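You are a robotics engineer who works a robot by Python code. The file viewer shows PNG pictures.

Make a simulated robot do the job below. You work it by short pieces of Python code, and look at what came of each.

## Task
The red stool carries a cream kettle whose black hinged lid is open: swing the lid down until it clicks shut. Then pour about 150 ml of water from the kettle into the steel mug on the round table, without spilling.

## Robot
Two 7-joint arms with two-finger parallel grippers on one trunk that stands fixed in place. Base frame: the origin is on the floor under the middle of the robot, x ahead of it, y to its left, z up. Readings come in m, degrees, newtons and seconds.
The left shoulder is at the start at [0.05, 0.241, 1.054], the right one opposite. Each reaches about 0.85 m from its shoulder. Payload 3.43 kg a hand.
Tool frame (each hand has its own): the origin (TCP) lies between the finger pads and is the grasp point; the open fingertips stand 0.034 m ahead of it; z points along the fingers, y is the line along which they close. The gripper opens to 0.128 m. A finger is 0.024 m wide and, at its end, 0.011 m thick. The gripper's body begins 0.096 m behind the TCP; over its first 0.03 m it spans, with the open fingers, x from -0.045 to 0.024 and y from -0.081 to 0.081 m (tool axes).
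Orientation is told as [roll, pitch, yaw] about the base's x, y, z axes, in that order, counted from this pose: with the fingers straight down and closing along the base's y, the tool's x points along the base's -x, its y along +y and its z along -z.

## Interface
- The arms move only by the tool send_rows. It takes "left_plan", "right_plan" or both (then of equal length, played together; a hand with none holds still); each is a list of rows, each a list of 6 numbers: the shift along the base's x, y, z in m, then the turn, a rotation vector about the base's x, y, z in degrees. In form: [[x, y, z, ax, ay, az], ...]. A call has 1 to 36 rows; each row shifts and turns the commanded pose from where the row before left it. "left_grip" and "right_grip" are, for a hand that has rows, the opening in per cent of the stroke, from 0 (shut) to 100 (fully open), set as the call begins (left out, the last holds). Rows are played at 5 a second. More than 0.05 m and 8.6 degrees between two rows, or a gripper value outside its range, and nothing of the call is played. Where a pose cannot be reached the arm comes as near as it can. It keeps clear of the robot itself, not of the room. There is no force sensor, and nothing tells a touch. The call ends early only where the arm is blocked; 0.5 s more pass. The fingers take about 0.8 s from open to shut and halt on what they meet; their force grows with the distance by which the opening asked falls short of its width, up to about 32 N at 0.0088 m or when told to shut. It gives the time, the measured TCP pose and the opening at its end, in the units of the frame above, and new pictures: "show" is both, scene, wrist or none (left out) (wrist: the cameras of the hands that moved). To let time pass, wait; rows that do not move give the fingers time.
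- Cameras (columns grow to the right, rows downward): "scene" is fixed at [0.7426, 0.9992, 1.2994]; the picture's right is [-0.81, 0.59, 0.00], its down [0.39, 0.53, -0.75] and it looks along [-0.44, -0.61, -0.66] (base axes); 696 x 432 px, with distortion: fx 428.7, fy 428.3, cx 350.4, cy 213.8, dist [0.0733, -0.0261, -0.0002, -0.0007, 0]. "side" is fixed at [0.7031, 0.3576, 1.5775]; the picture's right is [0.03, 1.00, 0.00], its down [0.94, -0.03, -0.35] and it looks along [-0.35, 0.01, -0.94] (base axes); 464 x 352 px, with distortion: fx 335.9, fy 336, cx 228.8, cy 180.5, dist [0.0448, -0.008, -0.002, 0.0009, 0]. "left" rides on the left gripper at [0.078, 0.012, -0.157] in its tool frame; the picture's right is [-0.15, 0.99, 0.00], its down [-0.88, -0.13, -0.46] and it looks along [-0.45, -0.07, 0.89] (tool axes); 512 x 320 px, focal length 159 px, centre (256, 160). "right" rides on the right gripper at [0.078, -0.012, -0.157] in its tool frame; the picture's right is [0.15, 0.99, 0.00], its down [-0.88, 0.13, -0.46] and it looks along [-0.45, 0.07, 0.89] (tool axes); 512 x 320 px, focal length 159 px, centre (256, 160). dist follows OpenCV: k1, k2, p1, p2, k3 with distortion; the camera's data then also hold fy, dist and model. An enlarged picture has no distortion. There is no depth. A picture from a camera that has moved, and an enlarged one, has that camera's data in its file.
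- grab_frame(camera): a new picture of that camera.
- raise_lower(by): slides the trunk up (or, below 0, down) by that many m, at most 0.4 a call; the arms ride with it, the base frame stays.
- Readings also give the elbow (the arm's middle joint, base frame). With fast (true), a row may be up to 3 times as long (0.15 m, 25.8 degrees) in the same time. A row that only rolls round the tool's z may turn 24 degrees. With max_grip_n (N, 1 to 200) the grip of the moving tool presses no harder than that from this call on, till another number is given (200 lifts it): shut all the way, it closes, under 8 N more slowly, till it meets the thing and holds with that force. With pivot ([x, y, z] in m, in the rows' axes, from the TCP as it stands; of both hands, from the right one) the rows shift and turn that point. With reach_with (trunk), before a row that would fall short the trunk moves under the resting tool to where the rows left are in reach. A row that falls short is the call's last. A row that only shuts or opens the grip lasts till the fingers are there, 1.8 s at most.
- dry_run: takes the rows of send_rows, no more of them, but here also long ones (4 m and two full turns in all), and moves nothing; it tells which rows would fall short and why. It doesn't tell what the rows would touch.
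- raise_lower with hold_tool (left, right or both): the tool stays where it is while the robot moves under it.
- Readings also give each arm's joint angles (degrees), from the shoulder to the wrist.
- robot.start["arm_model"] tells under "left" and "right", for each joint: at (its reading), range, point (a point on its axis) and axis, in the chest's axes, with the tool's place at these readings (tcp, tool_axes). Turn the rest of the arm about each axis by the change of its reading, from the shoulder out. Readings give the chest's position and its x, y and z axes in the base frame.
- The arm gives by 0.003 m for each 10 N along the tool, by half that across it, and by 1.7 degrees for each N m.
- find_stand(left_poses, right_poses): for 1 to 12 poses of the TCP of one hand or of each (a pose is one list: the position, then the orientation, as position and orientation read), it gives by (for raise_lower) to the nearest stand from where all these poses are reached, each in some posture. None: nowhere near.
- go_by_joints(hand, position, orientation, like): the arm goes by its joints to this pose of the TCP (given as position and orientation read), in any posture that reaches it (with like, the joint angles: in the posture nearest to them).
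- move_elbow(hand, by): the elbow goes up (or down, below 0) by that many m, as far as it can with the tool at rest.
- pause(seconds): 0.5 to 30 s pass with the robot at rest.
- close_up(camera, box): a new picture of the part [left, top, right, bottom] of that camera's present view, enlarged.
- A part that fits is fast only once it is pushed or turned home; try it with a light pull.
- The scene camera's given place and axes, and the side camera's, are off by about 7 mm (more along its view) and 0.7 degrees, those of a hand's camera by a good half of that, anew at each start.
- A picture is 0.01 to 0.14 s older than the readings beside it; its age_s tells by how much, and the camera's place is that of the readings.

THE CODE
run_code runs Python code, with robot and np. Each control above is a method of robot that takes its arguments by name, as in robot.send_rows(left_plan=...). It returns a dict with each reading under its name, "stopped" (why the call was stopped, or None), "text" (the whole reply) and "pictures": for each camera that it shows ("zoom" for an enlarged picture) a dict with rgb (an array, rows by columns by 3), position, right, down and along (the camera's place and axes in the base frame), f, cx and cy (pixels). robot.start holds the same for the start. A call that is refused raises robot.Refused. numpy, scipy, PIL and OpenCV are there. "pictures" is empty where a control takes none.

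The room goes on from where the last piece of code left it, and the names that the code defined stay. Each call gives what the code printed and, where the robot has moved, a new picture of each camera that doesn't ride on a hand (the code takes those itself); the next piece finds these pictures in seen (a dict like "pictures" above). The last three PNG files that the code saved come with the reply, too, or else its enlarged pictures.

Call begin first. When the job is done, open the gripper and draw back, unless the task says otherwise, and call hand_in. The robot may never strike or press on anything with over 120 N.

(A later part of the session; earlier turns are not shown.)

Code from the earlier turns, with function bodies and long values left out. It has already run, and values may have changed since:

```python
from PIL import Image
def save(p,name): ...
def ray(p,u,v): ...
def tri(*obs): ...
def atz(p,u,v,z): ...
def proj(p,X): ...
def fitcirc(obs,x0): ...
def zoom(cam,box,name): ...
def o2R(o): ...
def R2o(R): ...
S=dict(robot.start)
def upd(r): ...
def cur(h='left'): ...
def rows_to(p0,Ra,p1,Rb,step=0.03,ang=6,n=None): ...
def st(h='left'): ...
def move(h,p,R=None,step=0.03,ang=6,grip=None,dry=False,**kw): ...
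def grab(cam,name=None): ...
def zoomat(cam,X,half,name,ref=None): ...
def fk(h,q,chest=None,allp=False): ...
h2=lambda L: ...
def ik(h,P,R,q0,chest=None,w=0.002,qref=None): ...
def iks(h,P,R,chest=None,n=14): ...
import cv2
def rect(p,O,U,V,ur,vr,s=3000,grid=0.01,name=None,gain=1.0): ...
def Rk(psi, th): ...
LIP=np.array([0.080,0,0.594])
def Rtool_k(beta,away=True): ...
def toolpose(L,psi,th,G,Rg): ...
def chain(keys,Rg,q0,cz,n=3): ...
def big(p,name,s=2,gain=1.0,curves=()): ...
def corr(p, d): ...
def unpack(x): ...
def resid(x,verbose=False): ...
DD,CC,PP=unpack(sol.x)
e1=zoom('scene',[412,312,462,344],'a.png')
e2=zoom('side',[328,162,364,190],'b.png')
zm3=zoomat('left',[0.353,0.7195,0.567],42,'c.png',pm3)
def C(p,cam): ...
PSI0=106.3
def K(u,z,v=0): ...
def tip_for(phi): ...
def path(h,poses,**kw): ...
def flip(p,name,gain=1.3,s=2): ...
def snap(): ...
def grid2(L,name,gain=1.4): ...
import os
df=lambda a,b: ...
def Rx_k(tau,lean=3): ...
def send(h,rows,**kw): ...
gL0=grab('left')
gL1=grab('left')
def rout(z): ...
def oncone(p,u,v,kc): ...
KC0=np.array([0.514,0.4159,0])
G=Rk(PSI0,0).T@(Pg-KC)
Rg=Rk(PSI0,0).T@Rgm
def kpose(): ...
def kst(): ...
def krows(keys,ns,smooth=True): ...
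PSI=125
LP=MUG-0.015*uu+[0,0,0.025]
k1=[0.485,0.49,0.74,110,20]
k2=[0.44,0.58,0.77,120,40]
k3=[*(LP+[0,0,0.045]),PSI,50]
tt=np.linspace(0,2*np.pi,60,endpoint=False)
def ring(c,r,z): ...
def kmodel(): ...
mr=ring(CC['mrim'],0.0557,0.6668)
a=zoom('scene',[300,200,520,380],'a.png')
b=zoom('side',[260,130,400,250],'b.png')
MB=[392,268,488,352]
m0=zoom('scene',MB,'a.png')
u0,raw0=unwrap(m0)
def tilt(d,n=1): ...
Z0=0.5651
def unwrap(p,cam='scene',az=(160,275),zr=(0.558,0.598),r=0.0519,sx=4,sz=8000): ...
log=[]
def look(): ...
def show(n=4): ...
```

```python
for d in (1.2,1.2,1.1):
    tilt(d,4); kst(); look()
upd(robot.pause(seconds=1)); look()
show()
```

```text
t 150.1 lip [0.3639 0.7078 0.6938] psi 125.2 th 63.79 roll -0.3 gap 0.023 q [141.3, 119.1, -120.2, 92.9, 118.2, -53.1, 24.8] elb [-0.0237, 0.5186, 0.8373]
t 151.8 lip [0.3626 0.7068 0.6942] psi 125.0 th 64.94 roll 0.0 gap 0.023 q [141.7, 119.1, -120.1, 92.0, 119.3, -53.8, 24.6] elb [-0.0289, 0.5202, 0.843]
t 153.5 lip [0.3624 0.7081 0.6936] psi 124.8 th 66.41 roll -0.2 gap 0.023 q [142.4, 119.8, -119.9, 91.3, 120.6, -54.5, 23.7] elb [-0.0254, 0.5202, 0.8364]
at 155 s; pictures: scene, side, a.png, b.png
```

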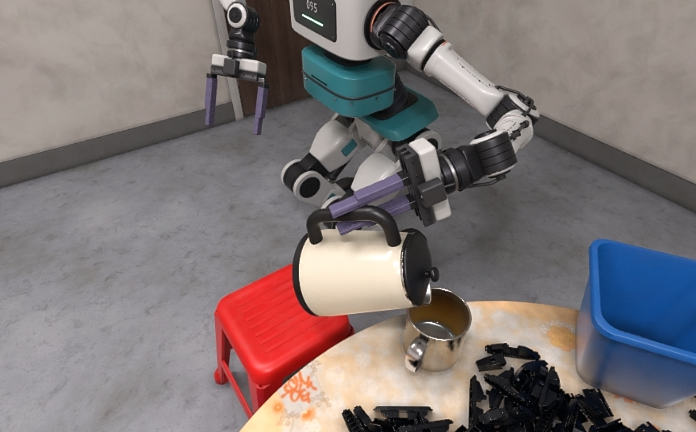

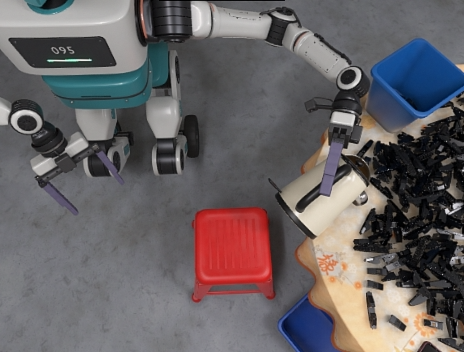

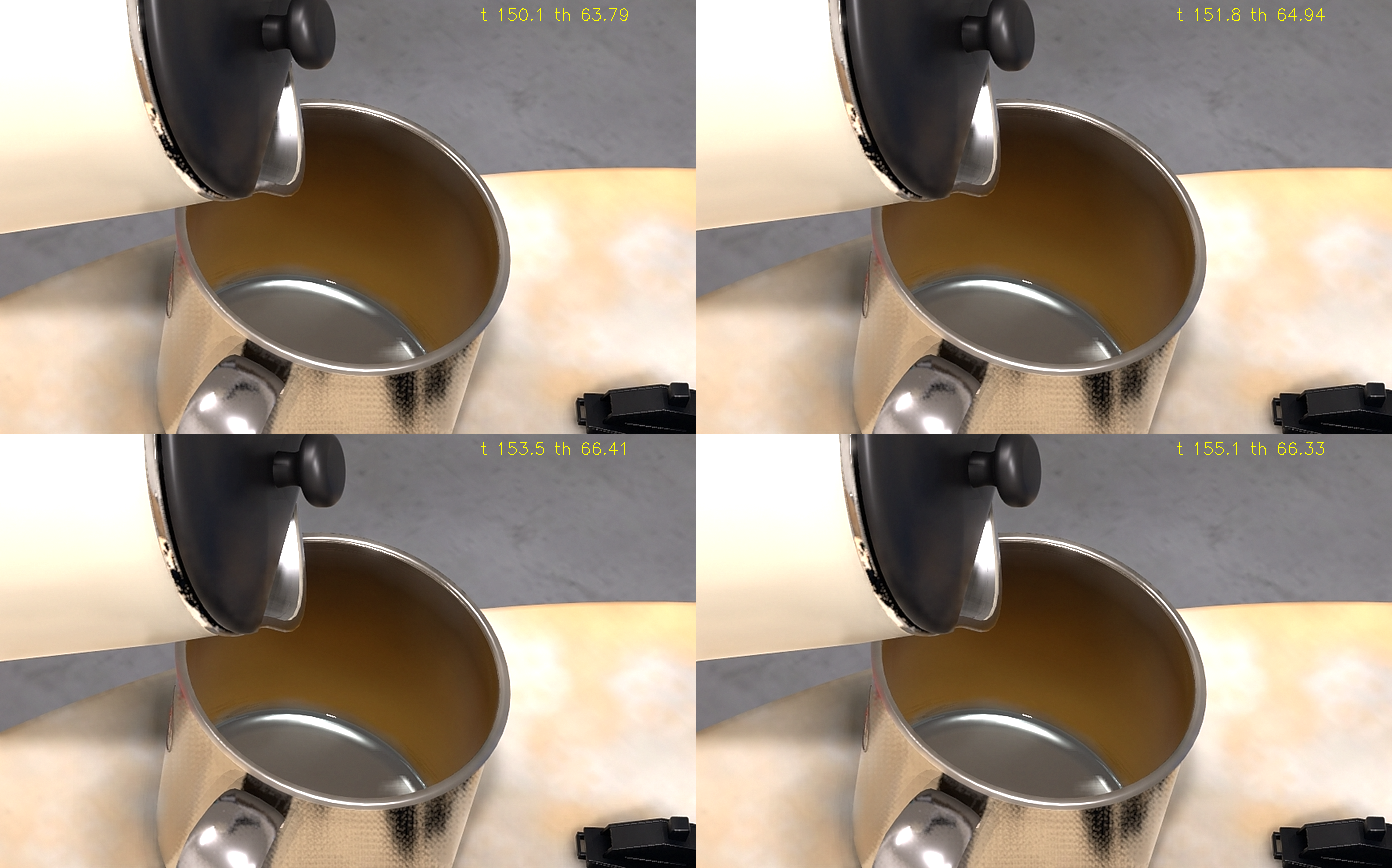

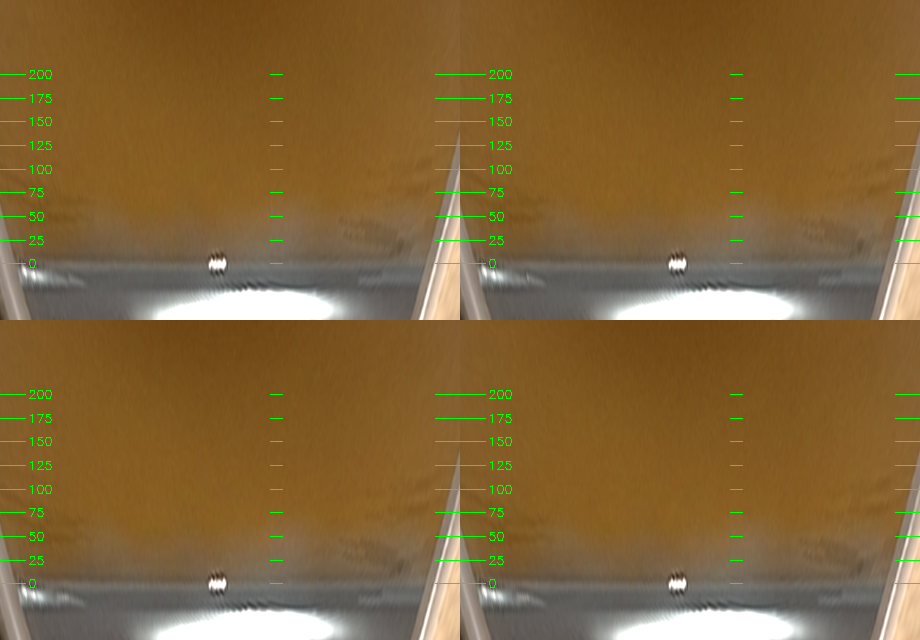

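```python
ref=unwrap(log[-1][2])[1].astype(float)
def change(p):
    a=unwrap(p)[1].astype(float); d=cv2.GaussianBlur(np.abs(a-ref).mean(2),(0,0),2)
    return round(float(np.percentile(d[100:285,60:400],99.5)),1)
for i in range(4):
    tilt(1.0,3); kst(); p=look(); c=change(p); print('change',c)
    if c>15: break
show()
```

```text
t 155.9 lip [0.3644 0.7089 0.6933] psi 124.8 th 67.28 roll -0.3 gap 0.023 q [142.8, 119.8, -119.8, 90.6, 121.4, -54.9, 23.3] elb [-0.0269, 0.5191, 0.8365]
change 1.7
t 157.5 lip [0.3639 0.7076 0.6935] psi 125.3 th 67.89 roll -0.1 gap 0.023 q [142.8, 120.0, -119.5, 90.7, 121.6, -54.8, 23.7] elb [-0.0273, 0.5189, 0.8338]
change 1.5
t 158.9 lip [0.3617 0.7077 0.6934] psi 125.0 th 68.87 roll -0.0 gap 0.023 q [143.2, 120.2, -119.4, 89.9, 122.5, -55.4, 23.2] elb [-0.0282, 0.5172, 0.8342]
change 70.5
at 160 s; pictures: scene, side, a.png, b.png
```

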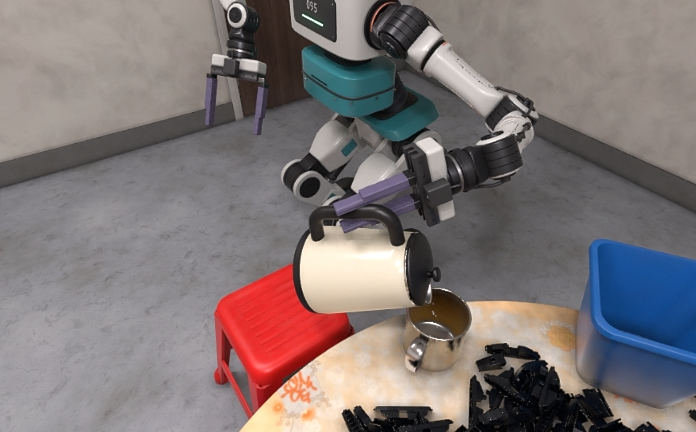

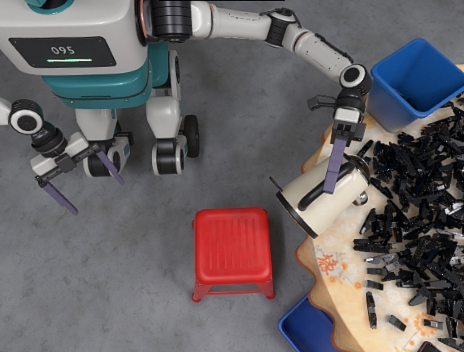

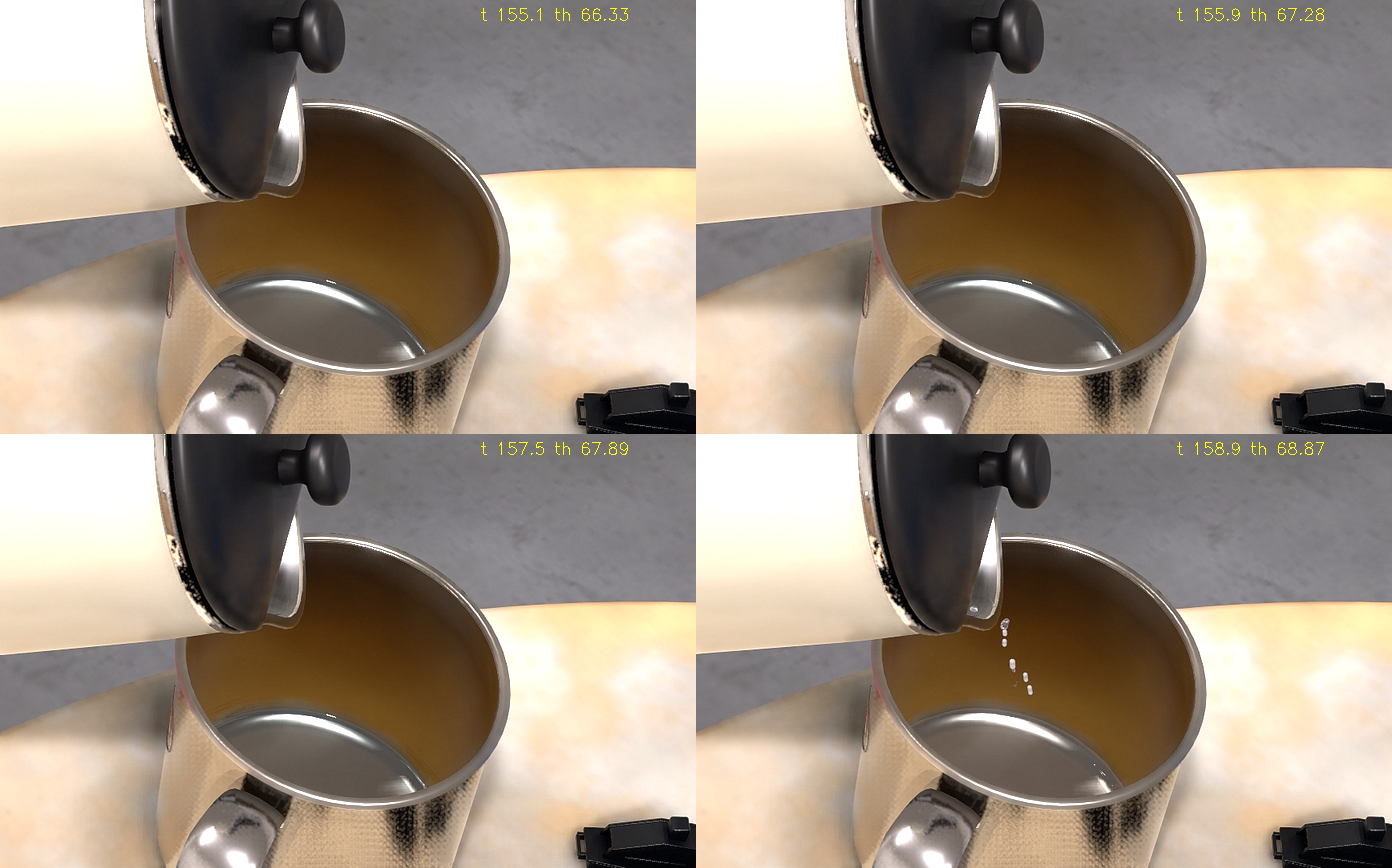

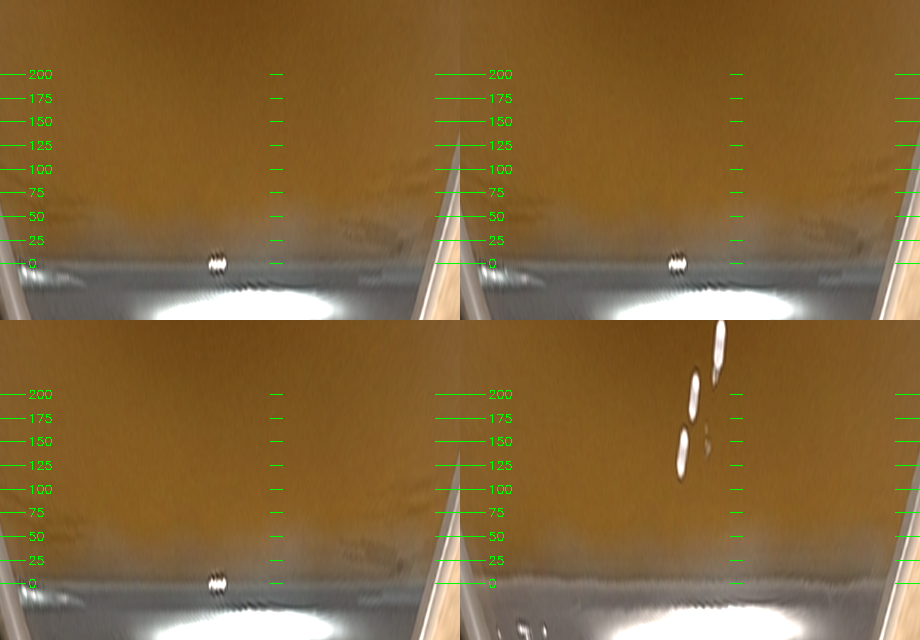

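```python
look(); tilt(1.5,3); kst(); look()
for i in range(4):
    upd(robot.pause(seconds=1)); look()
kst(); show(6)
```

```text
t 164.4 lip [0.3629 0.7073 0.6922] psi 125.2 th 70.68 roll -0.2 gap 0.023 q [144.1, 120.9, -119.2, 88.9, 124.0, -56.3, 22.3] elb [-0.0273, 0.5179, 0.8287]
t 170.9 lip [0.3632 0.7071 0.6923] psi 125.1 th 70.68 roll -0.2 gap 0.023 q [144.0, 120.8, -119.2, 88.9, 124.0, -56.3, 22.3] elb [-0.0268, 0.5167, 0.8303]
at 172 s; pictures: scene, side, a.png, b.png
```

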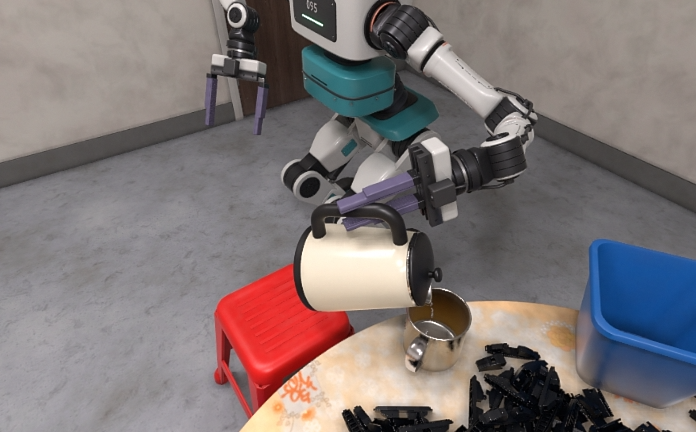

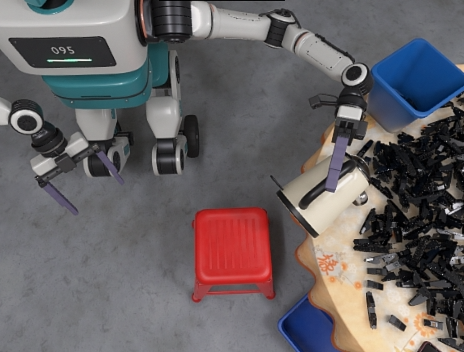

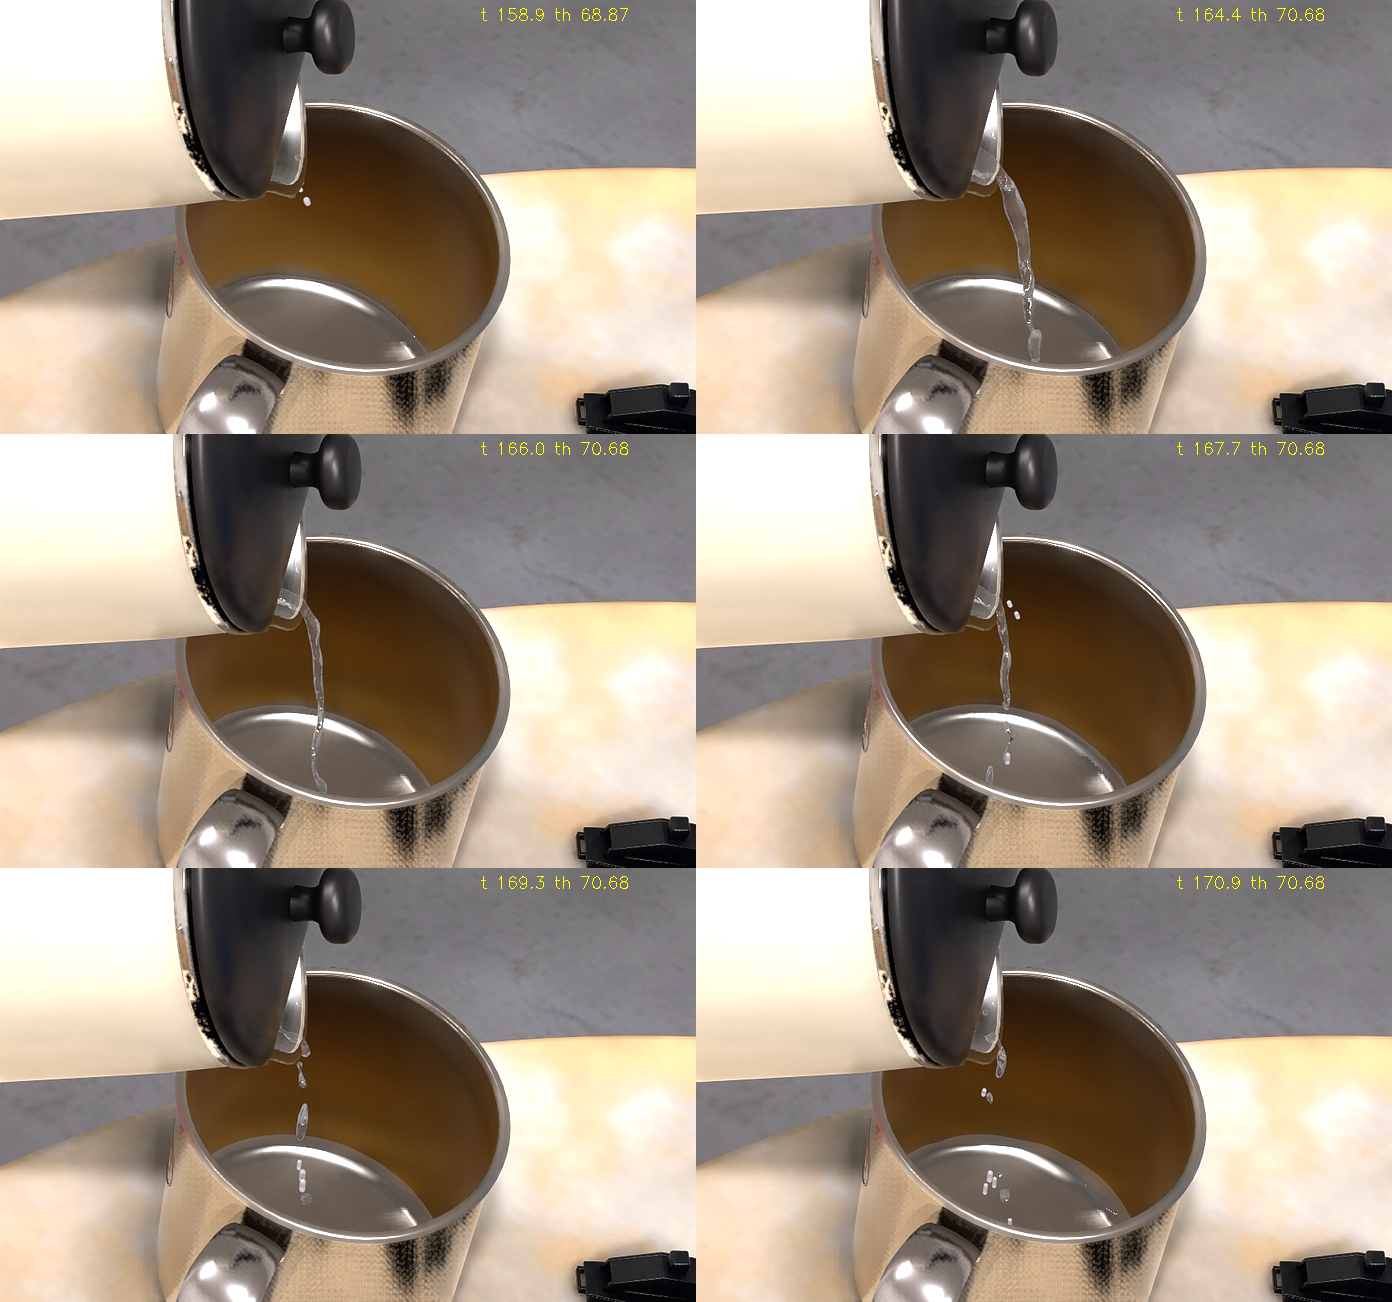

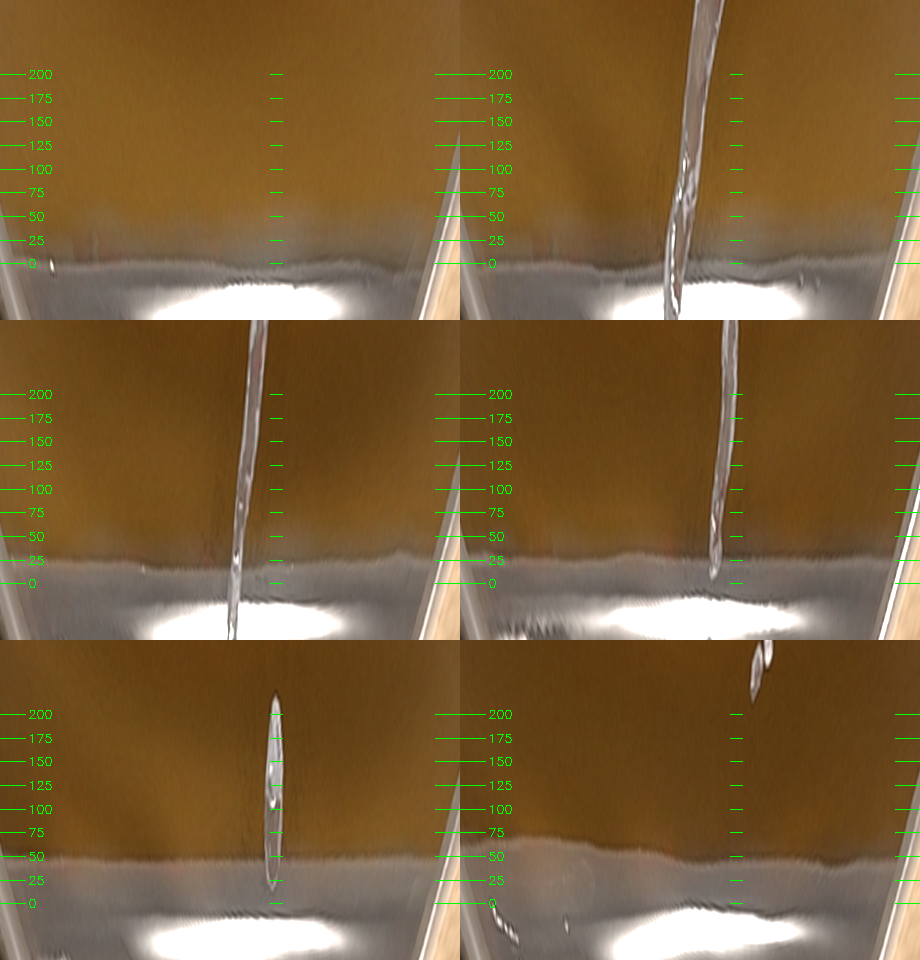

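```python
look(); tilt(1.3,3); kst(); 
for i in range(3):
    upd(robot.pause(seconds=1.2)); look()
tilt(-4,4); kst(); upd(robot.pause(seconds=3)); look(); upd(robot.pause(seconds=5)); look()
show(6)
```

```text
t 176.4 lip [0.3633 0.7083 0.6935] psi 125.1 th 71.73 roll -0.1 gap 0.023 q [144.6, 120.8, -119.2, 87.9, 125.0, -56.9, 22.1] elb [-0.0233, 0.5143, 0.8318]
t 183.4 lip [0.3643 0.7069 0.6914] psi 125.2 th 68.11 roll -0.1 gap 0.023 q [142.6, 120.0, -119.7, 90.5, 122.2, -54.6, 23.2] elb [-0.027, 0.5189, 0.8398]
at 192 s; pictures: scene, side, a.png, b.png
```

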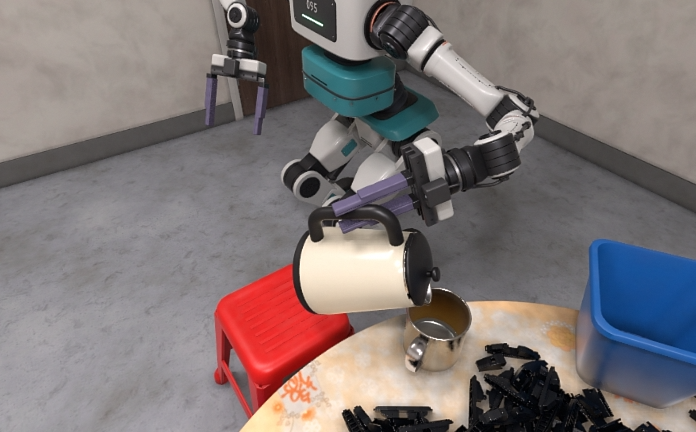

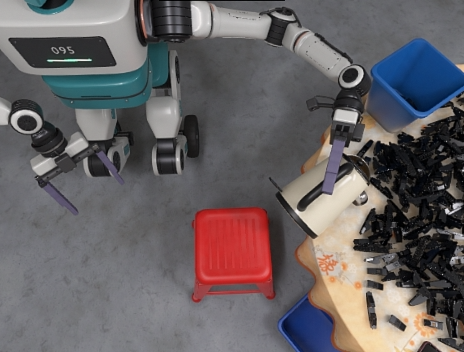

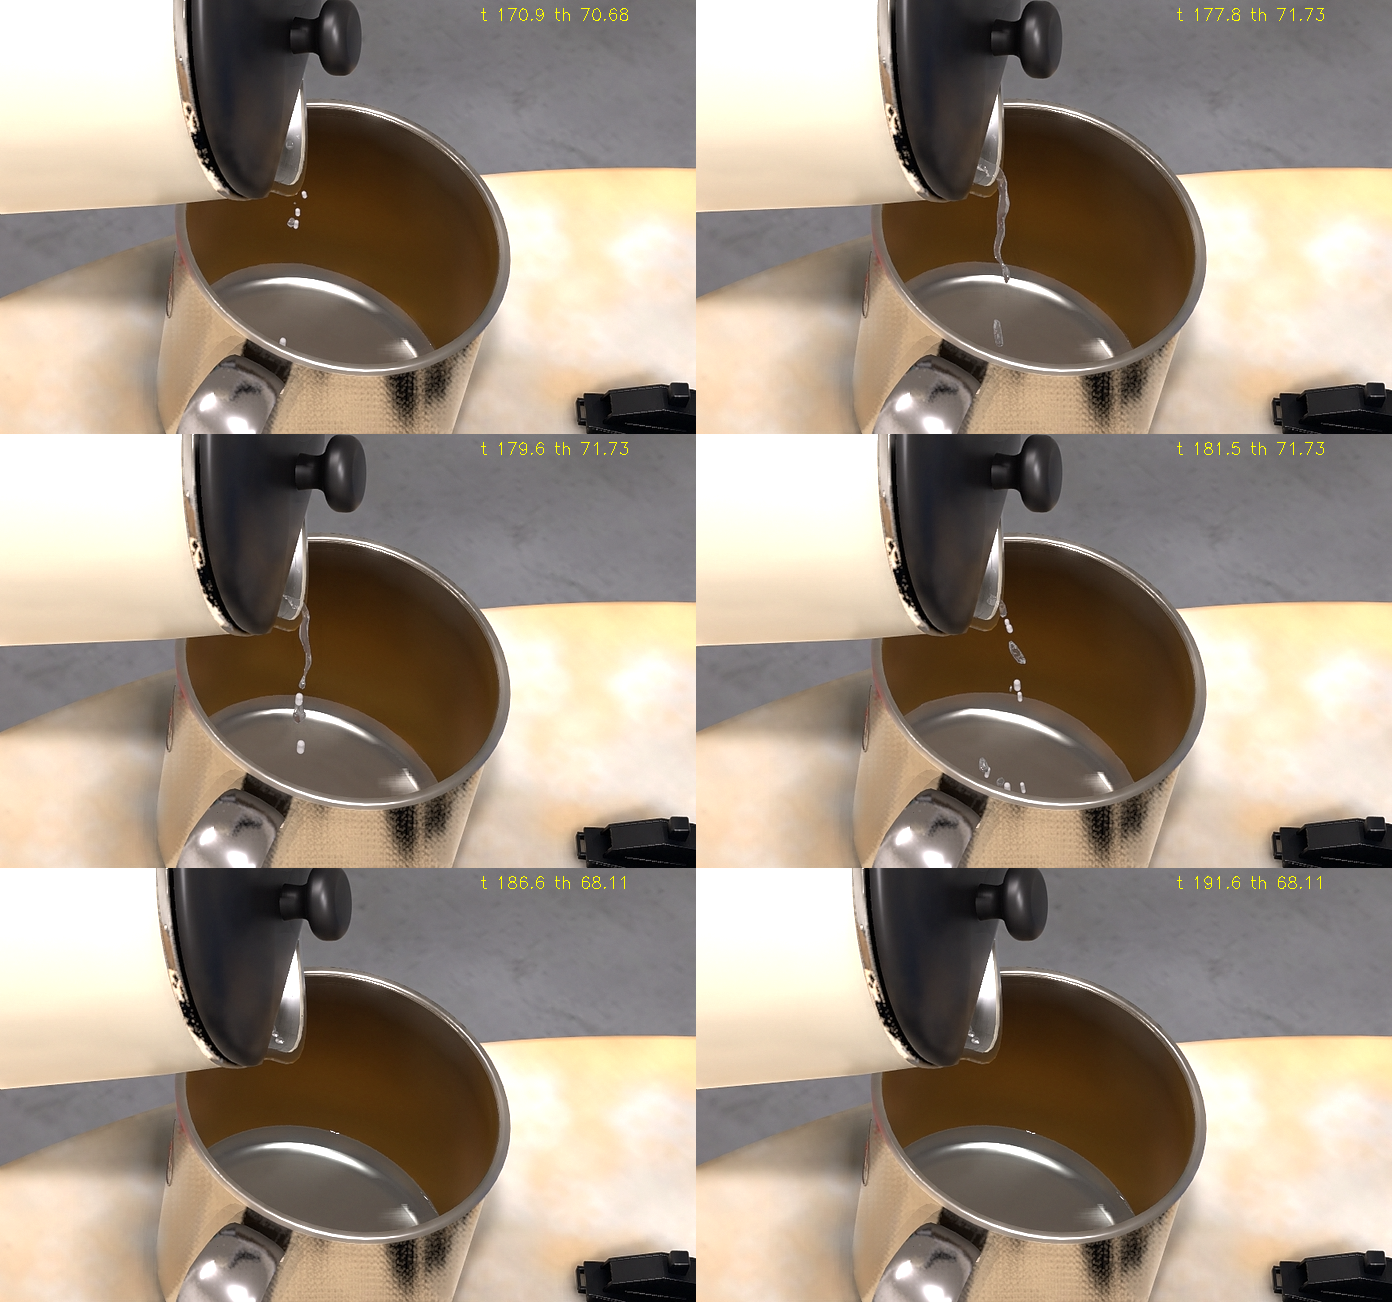

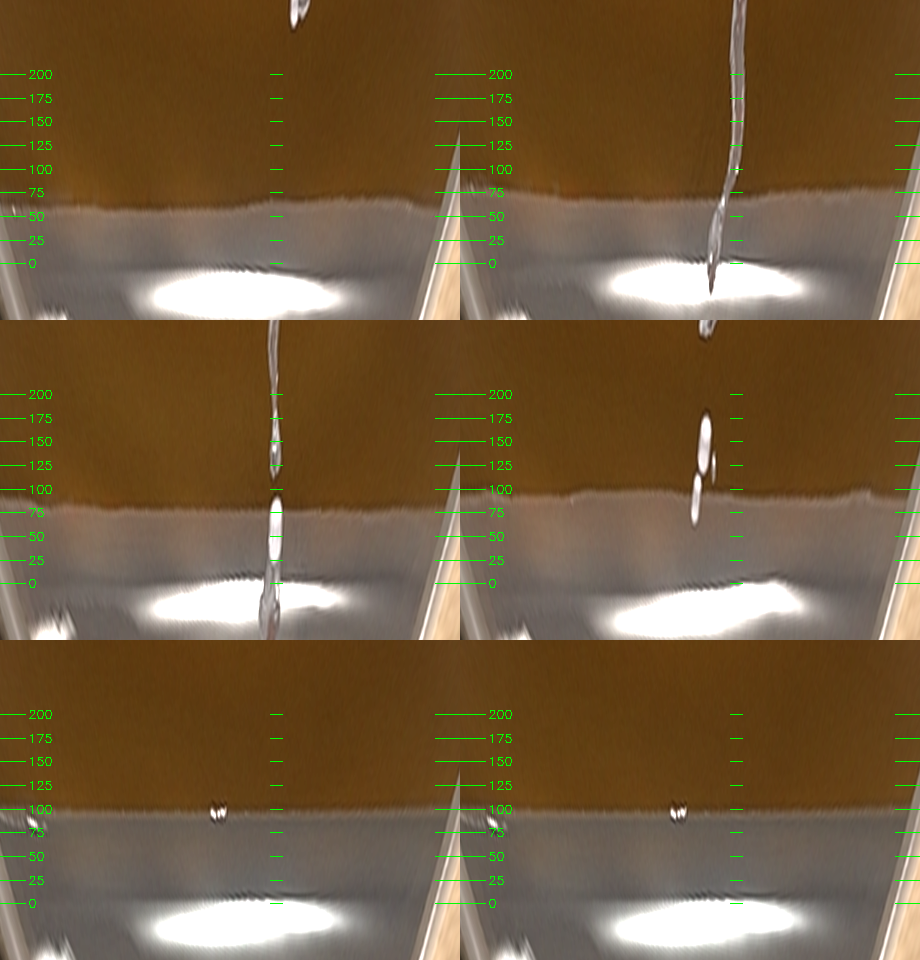

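```python
print('start ring',fitcirc([(C(zm3,'left'),h2([(185,280),(200,170),(250,75),(205,420),(260,530),(350,610),(863,290),(845,170),(780,55),(840,440),(760,560),(660,625)])),(C(e2,'side'),h2([(137,190),(200,172),(280,166),(360,175),(450,202),(540,250),(640,340),(700,440),(735,560),(735,640)])),(C(e1,'scene'),[(345,146),(555,280)])],[.353,.72,.566,.052]))
def level(p,full=False):
    a=cv2.GaussianBlur(unwrap(p)[1].astype(float),(0,0),1.5)
    q=a[...,2]/(a[...,0]+1)   # blue/red: low on bare wall, high under water
    prof=np.median(q[:,40:420],axis=1); top=np.median(prof[20:60])
    y=np.argmax(prof[60:]>top+0.22)+60
    return round((0.598-y/8000-Z0)*np.pi*0.0519**2*1e6,1)
print([(t,round(th,1),level(p)) for t,th,p in log[-13:]])
```

```text
start ring (array([0.3527, 0.7197, 0.5616, 0.0525]), np.float64(0.0011))
[(158.9, np.float64(68.9), np.float64(41.5)), (158.9, np.float64(68.9), np.float64(41.5)), (164.4, np.float64(70.7), np.float64(42.5)), (166.0, np.float64(70.7), np.float64(45.7)), (167.7, np.float64(70.7), np.float64(42.5)), (169.3, np.float64(70.7), np.float64(51.0)), (170.9, np.float64(70.7), np.float64(57.3)), (170.9, np.float64(70.7), np.float64(65.8)), (177.8, np.float64(71.7), np.float64(73.2)), (179.6, np.float64(71.7), np.float64(79.5)), (181.5, np.float64(71.7), np.float64(96.5)), (186.6, np.float64(68.1), np.float64(99.6)), (191.6, np.float64(68.1), np.float64(99.6))]
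at 192 s; pictures: none, as the robot has not moved
```

```python
tilt(73.2-kpose()[0][4],8); kst()
lv=[]
for i in range(22):
    p=look(); l=level(p); lv.append(l); print(S['time'],round(kpose()[0][4],2),l)
    if l>=146: break
    if len(lv)>=5 and lv[-1]-lv[-4]<2.5:
        tilt(0.4,1); lv=[]
    else: upd(robot.pause(seconds=0.5))
tilt(-5,4); kst(); upd(robot.pause(seconds=4)); p=look(); print('calm',level(p))
show(4)
```

```text
t 193.7 lip [0.3622 0.7087 0.694 ] psi 124.9 th 72.97 roll -0.2 gap 0.023 q [144.5, 121.1, -118.8, 87.3, 126.3, -57.4, 21.5] elb [-0.0248, 0.5185, 0.8286]
193.7 72.97 107.0
194.9 72.97 121.9
196.1 72.97 129.3
197.2 72.97 131.4
198.4 72.97 137.7
199.6 72.97 140.9
200.9 72.97 143.0
202.1 72.97 145.1
203.2 72.97 146.2
t 204.9 lip [0.3641 0.7068 0.6922] psi 125.1 th 68.11 roll -0.1 gap 0.023 q [142.0, 119.9, -119.3, 90.5, 122.6, -54.5, 22.8] elb [-0.0294, 0.5203, 0.8341]
calm 137.7
at 209 s; pictures: scene, side, a.png, b.png
```

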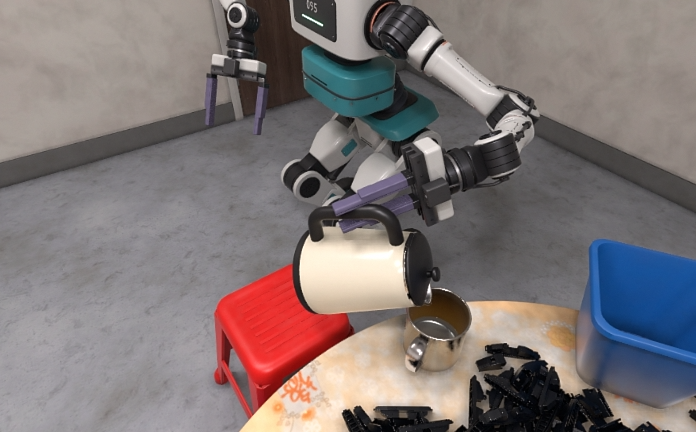

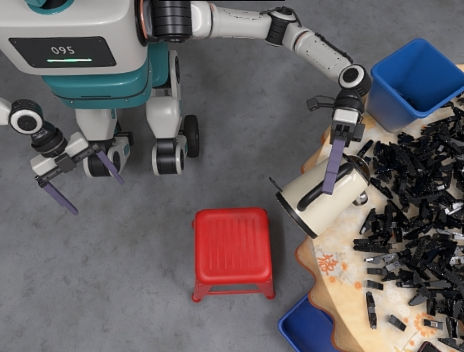

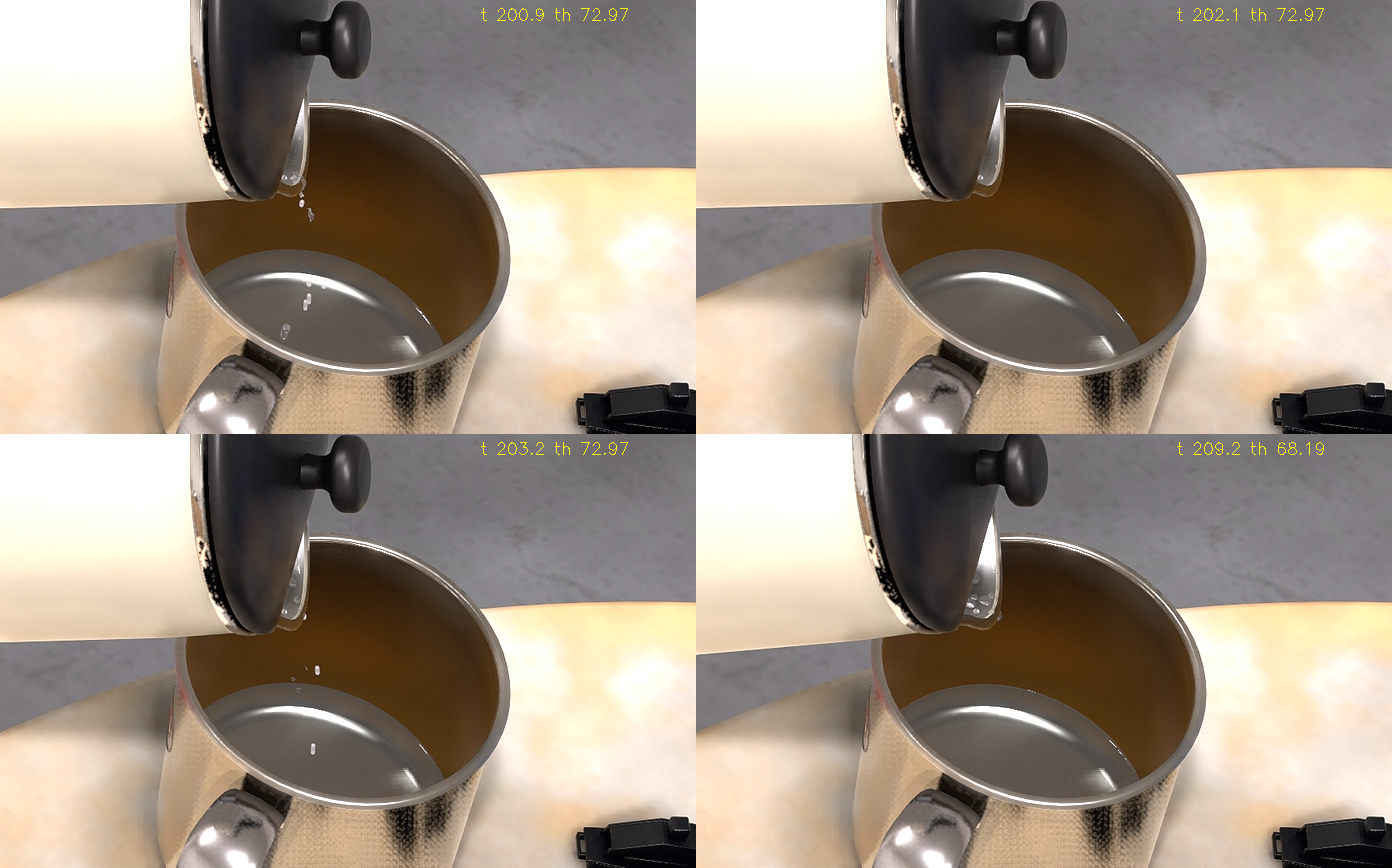

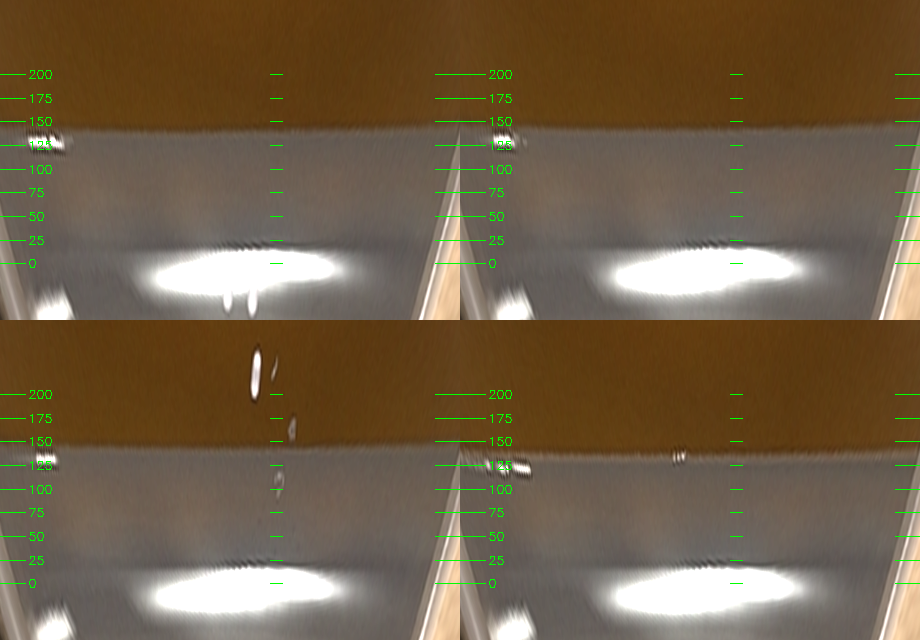

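```python
tilt(73.2-kpose()[0][4],8); kst()
lv=[]; added=0
for i in range(16):
    p=look(); l=level(p); lv.append(l); print(S['time'],round(kpose()[0][4],2),l)
    if l>=157: break
    if len(lv)>=5 and lv[-1]-lv[-4]<2.5:
        if kpose()[0][4]>73.35 or added>=2: break
        tilt(0.2,1); lv=[]; added+=1
    else: upd(robot.pause(seconds=0.5))
tilt(-5,4); kst(); upd(robot.pause(seconds=4)); p=look(); print('calm',level(p))
show(4)
```

```text
t 211.1 lip [0.362  0.7078 0.6939] psi 125.3 th 72.83 roll -0.2 gap 0.023 q [145.6, 121.6, -119.2, 87.5, 125.3, -57.5, 21.9] elb [-0.0228, 0.5146, 0.8266]
211.1 72.83 146.2
212.3 72.75 148.3
213.5 72.75 149.4
214.7 72.75 149.4
215.9 72.75 150.4
216.9 73.35 151.5
218.1 73.27 152.5
219.2 73.27 154.6
220.4 73.27 155.7
221.6 73.27 156.8
222.8 73.27 157.8
t 224.7 lip [0.3637 0.7061 0.6939] psi 125.3 th 68.46 roll -0.1 gap 0.023 q [143.2, 120.3, -119.9, 90.4, 122.0, -54.8, 23.2] elb [-0.0284, 0.5167, 0.8346]
calm 150.4
at 229 s; pictures: scene, side, a.png, b.png
```

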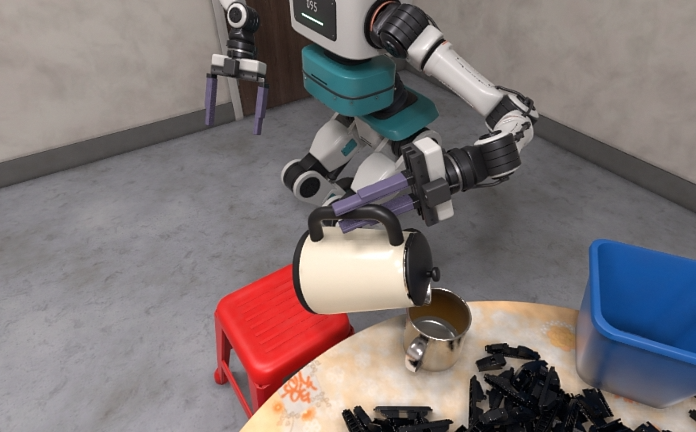

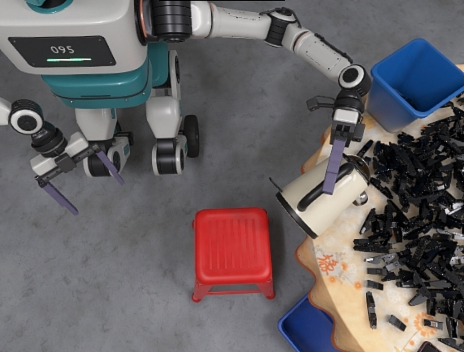

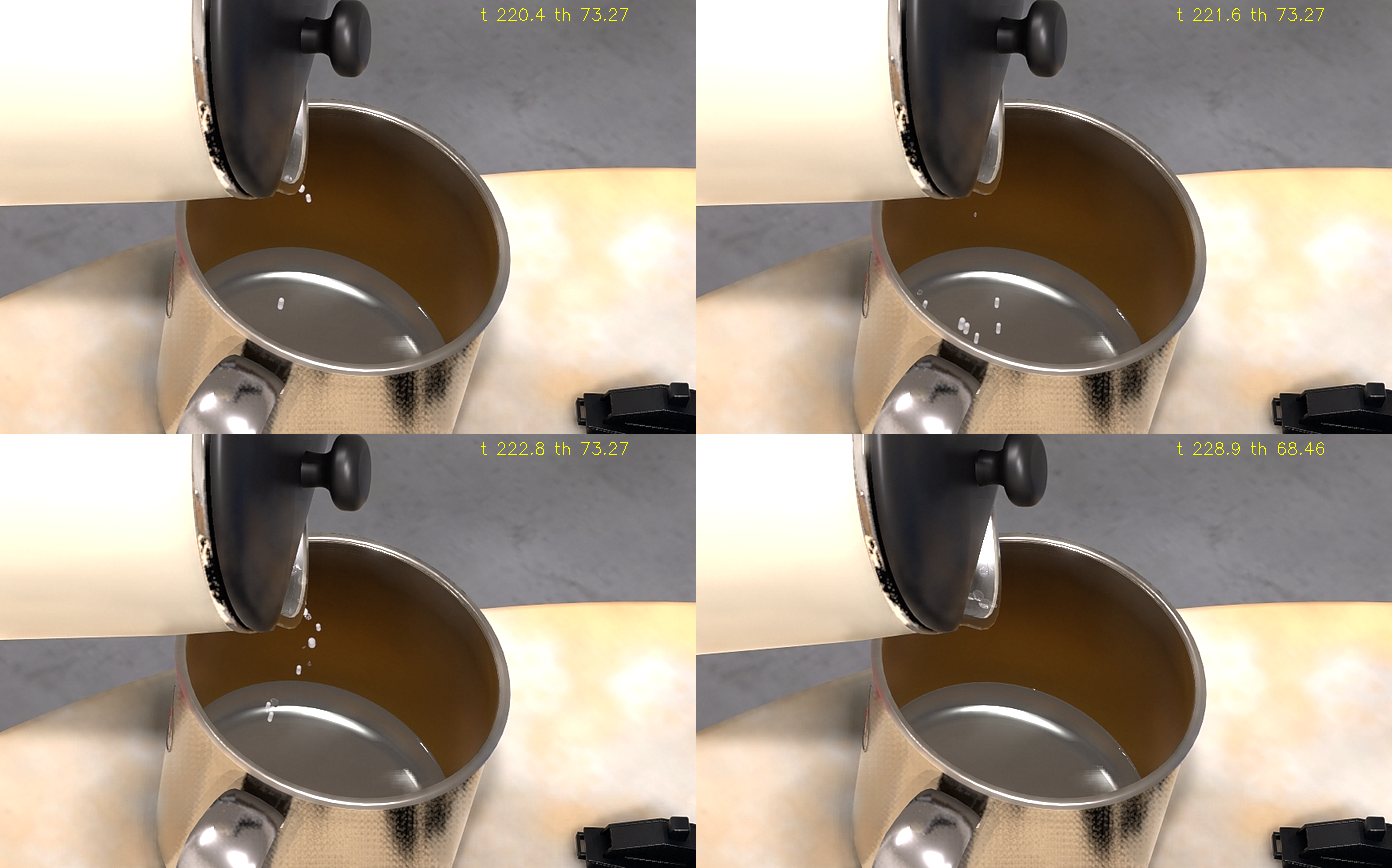

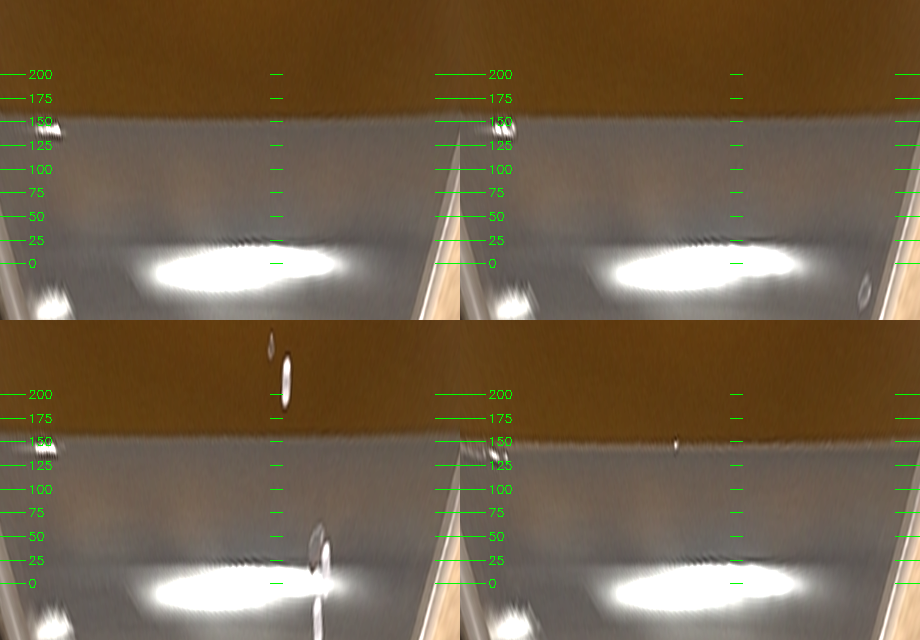

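```python
print(robot.dry_run(left_plan=krows([[*LP,PSI,59],k3,k2,k1,[0.4908,0.4909,0.633,PSI0,0]],[4,6,8,8,8],False))['text'])
r=send('left',krows([[*(LP+[0,0,0.004]),PSI,59],k3],[12,16])); kst()
upd(robot.pause(seconds=2))
if not r.get('bad'): r=send('left',krows([k2],[26])); kst()
f1=zoom('scene',[412,312,462,344],'x.png'); f2=zoom('side',[328,162,364,190],'x.png'); os.remove('x.png')
grid2([unwrap(e1)[0],unwrap(f1)[0],unwrap(e2,'side',az=(85,200))[0],unwrap(f2,'side',az=(85,200))[0]],'a.png',1)
big(f2,'b.png',2,1.3)
t1=zoom('scene',[330,270,520,400],'c.png')
```

```text
every row is in reach
t 234.7 lip [0.3617 0.7076 0.74  ] psi 124.5 th 50.03 roll -0.1 gap 0.023 q [134.3, 112.4, -115.6, 100.0, 104.4, -53.0, 36.4] elb [-0.0149, 0.5375, 0.8755]
t 242.1 lip [0.4381 0.5808 0.7692] psi 120.2 th 39.85 roll -0.1 gap 0.023 q [123.5, 90.2, -116.8, 112.9, 82.1, -43.3, 71.1] elb [0.0673, 0.5526, 0.9564]
at 242 s; pictures: scene, side, a.png, b.png, c.png
```

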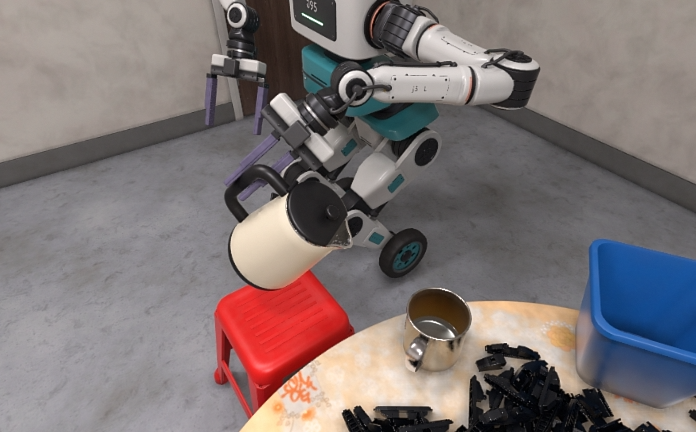

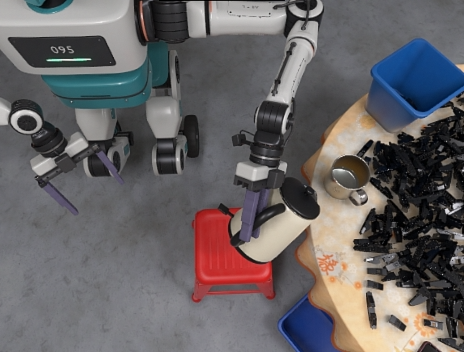

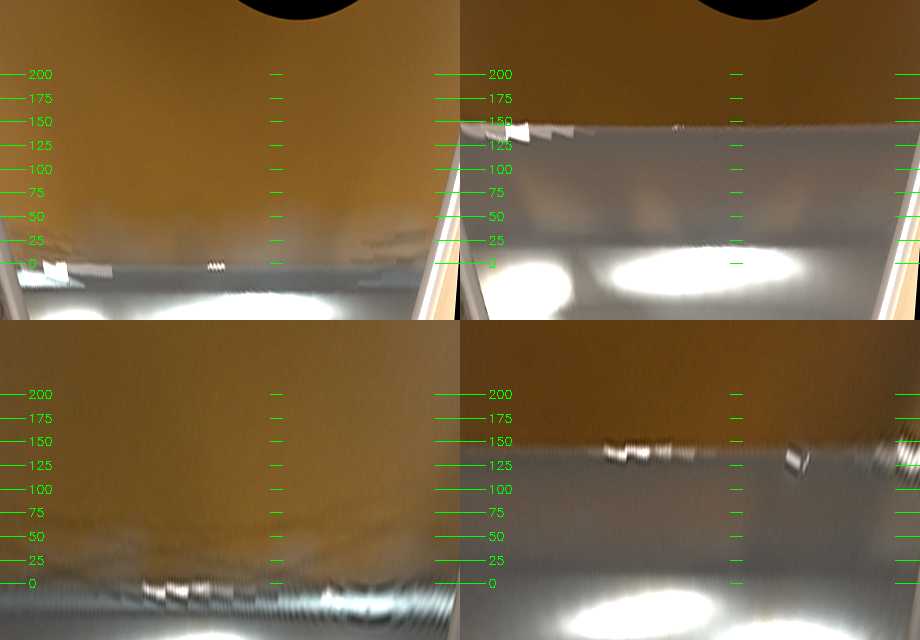

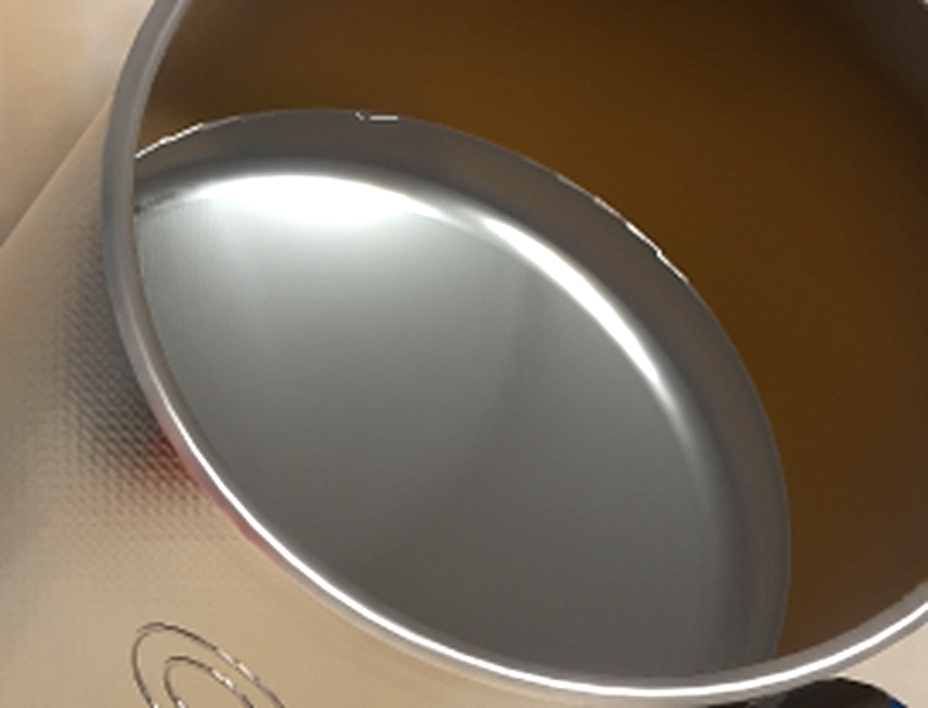

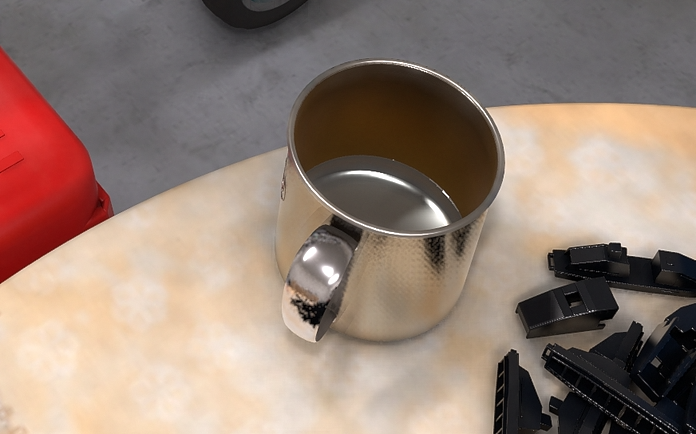

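```python
L0=KC0+Rk(PSI0,0)@LIP
print(robot.dry_run(left_plan=krows([k1,[*(L0+[0,0,0.035]),PSI0,0],[*L0,PSI0,0]],[10,10,3],False))['text'])
r=send('left',krows([k1],[24])); kst()
if not r.get('bad'): r=send('left',krows([[*(L0+[0,0,0.035]),PSI0,0]],[24])); kst()
gL2=grab('left'); gS2=zoom('scene',[190,215,350,365],'a.png'); big(C(gS2,'scene'),'a.png',2,1.1,[(kmodel(),(0,255,0))])
grid2([gL0['rgb'],gL2['rgb'],df(gL0,gL2)//2,df(gL1,gL2)//2],'b.png',1.4)
```

```text
every row is in reach
t 248.4 lip [0.487  0.491  0.7392] psi 110.1 th 20.28 roll 0.0 gap 0.023 q [112.8, 64.7, -122.6, 115.1, 59.1, -45.7, 92.6] elb [0.1902, 0.5151, 0.997]
t 253.9 lip [0.492  0.4902 0.6286] psi 106.2 th -0.09 roll -0.2 gap 0.0232 q [83.6, 49.9, -120.5, 102.0, 32.7, -51.1, 100.9] elb [0.2612, 0.4682, 0.9264]
at 254 s; pictures: scene, side, a.png, b.png
```

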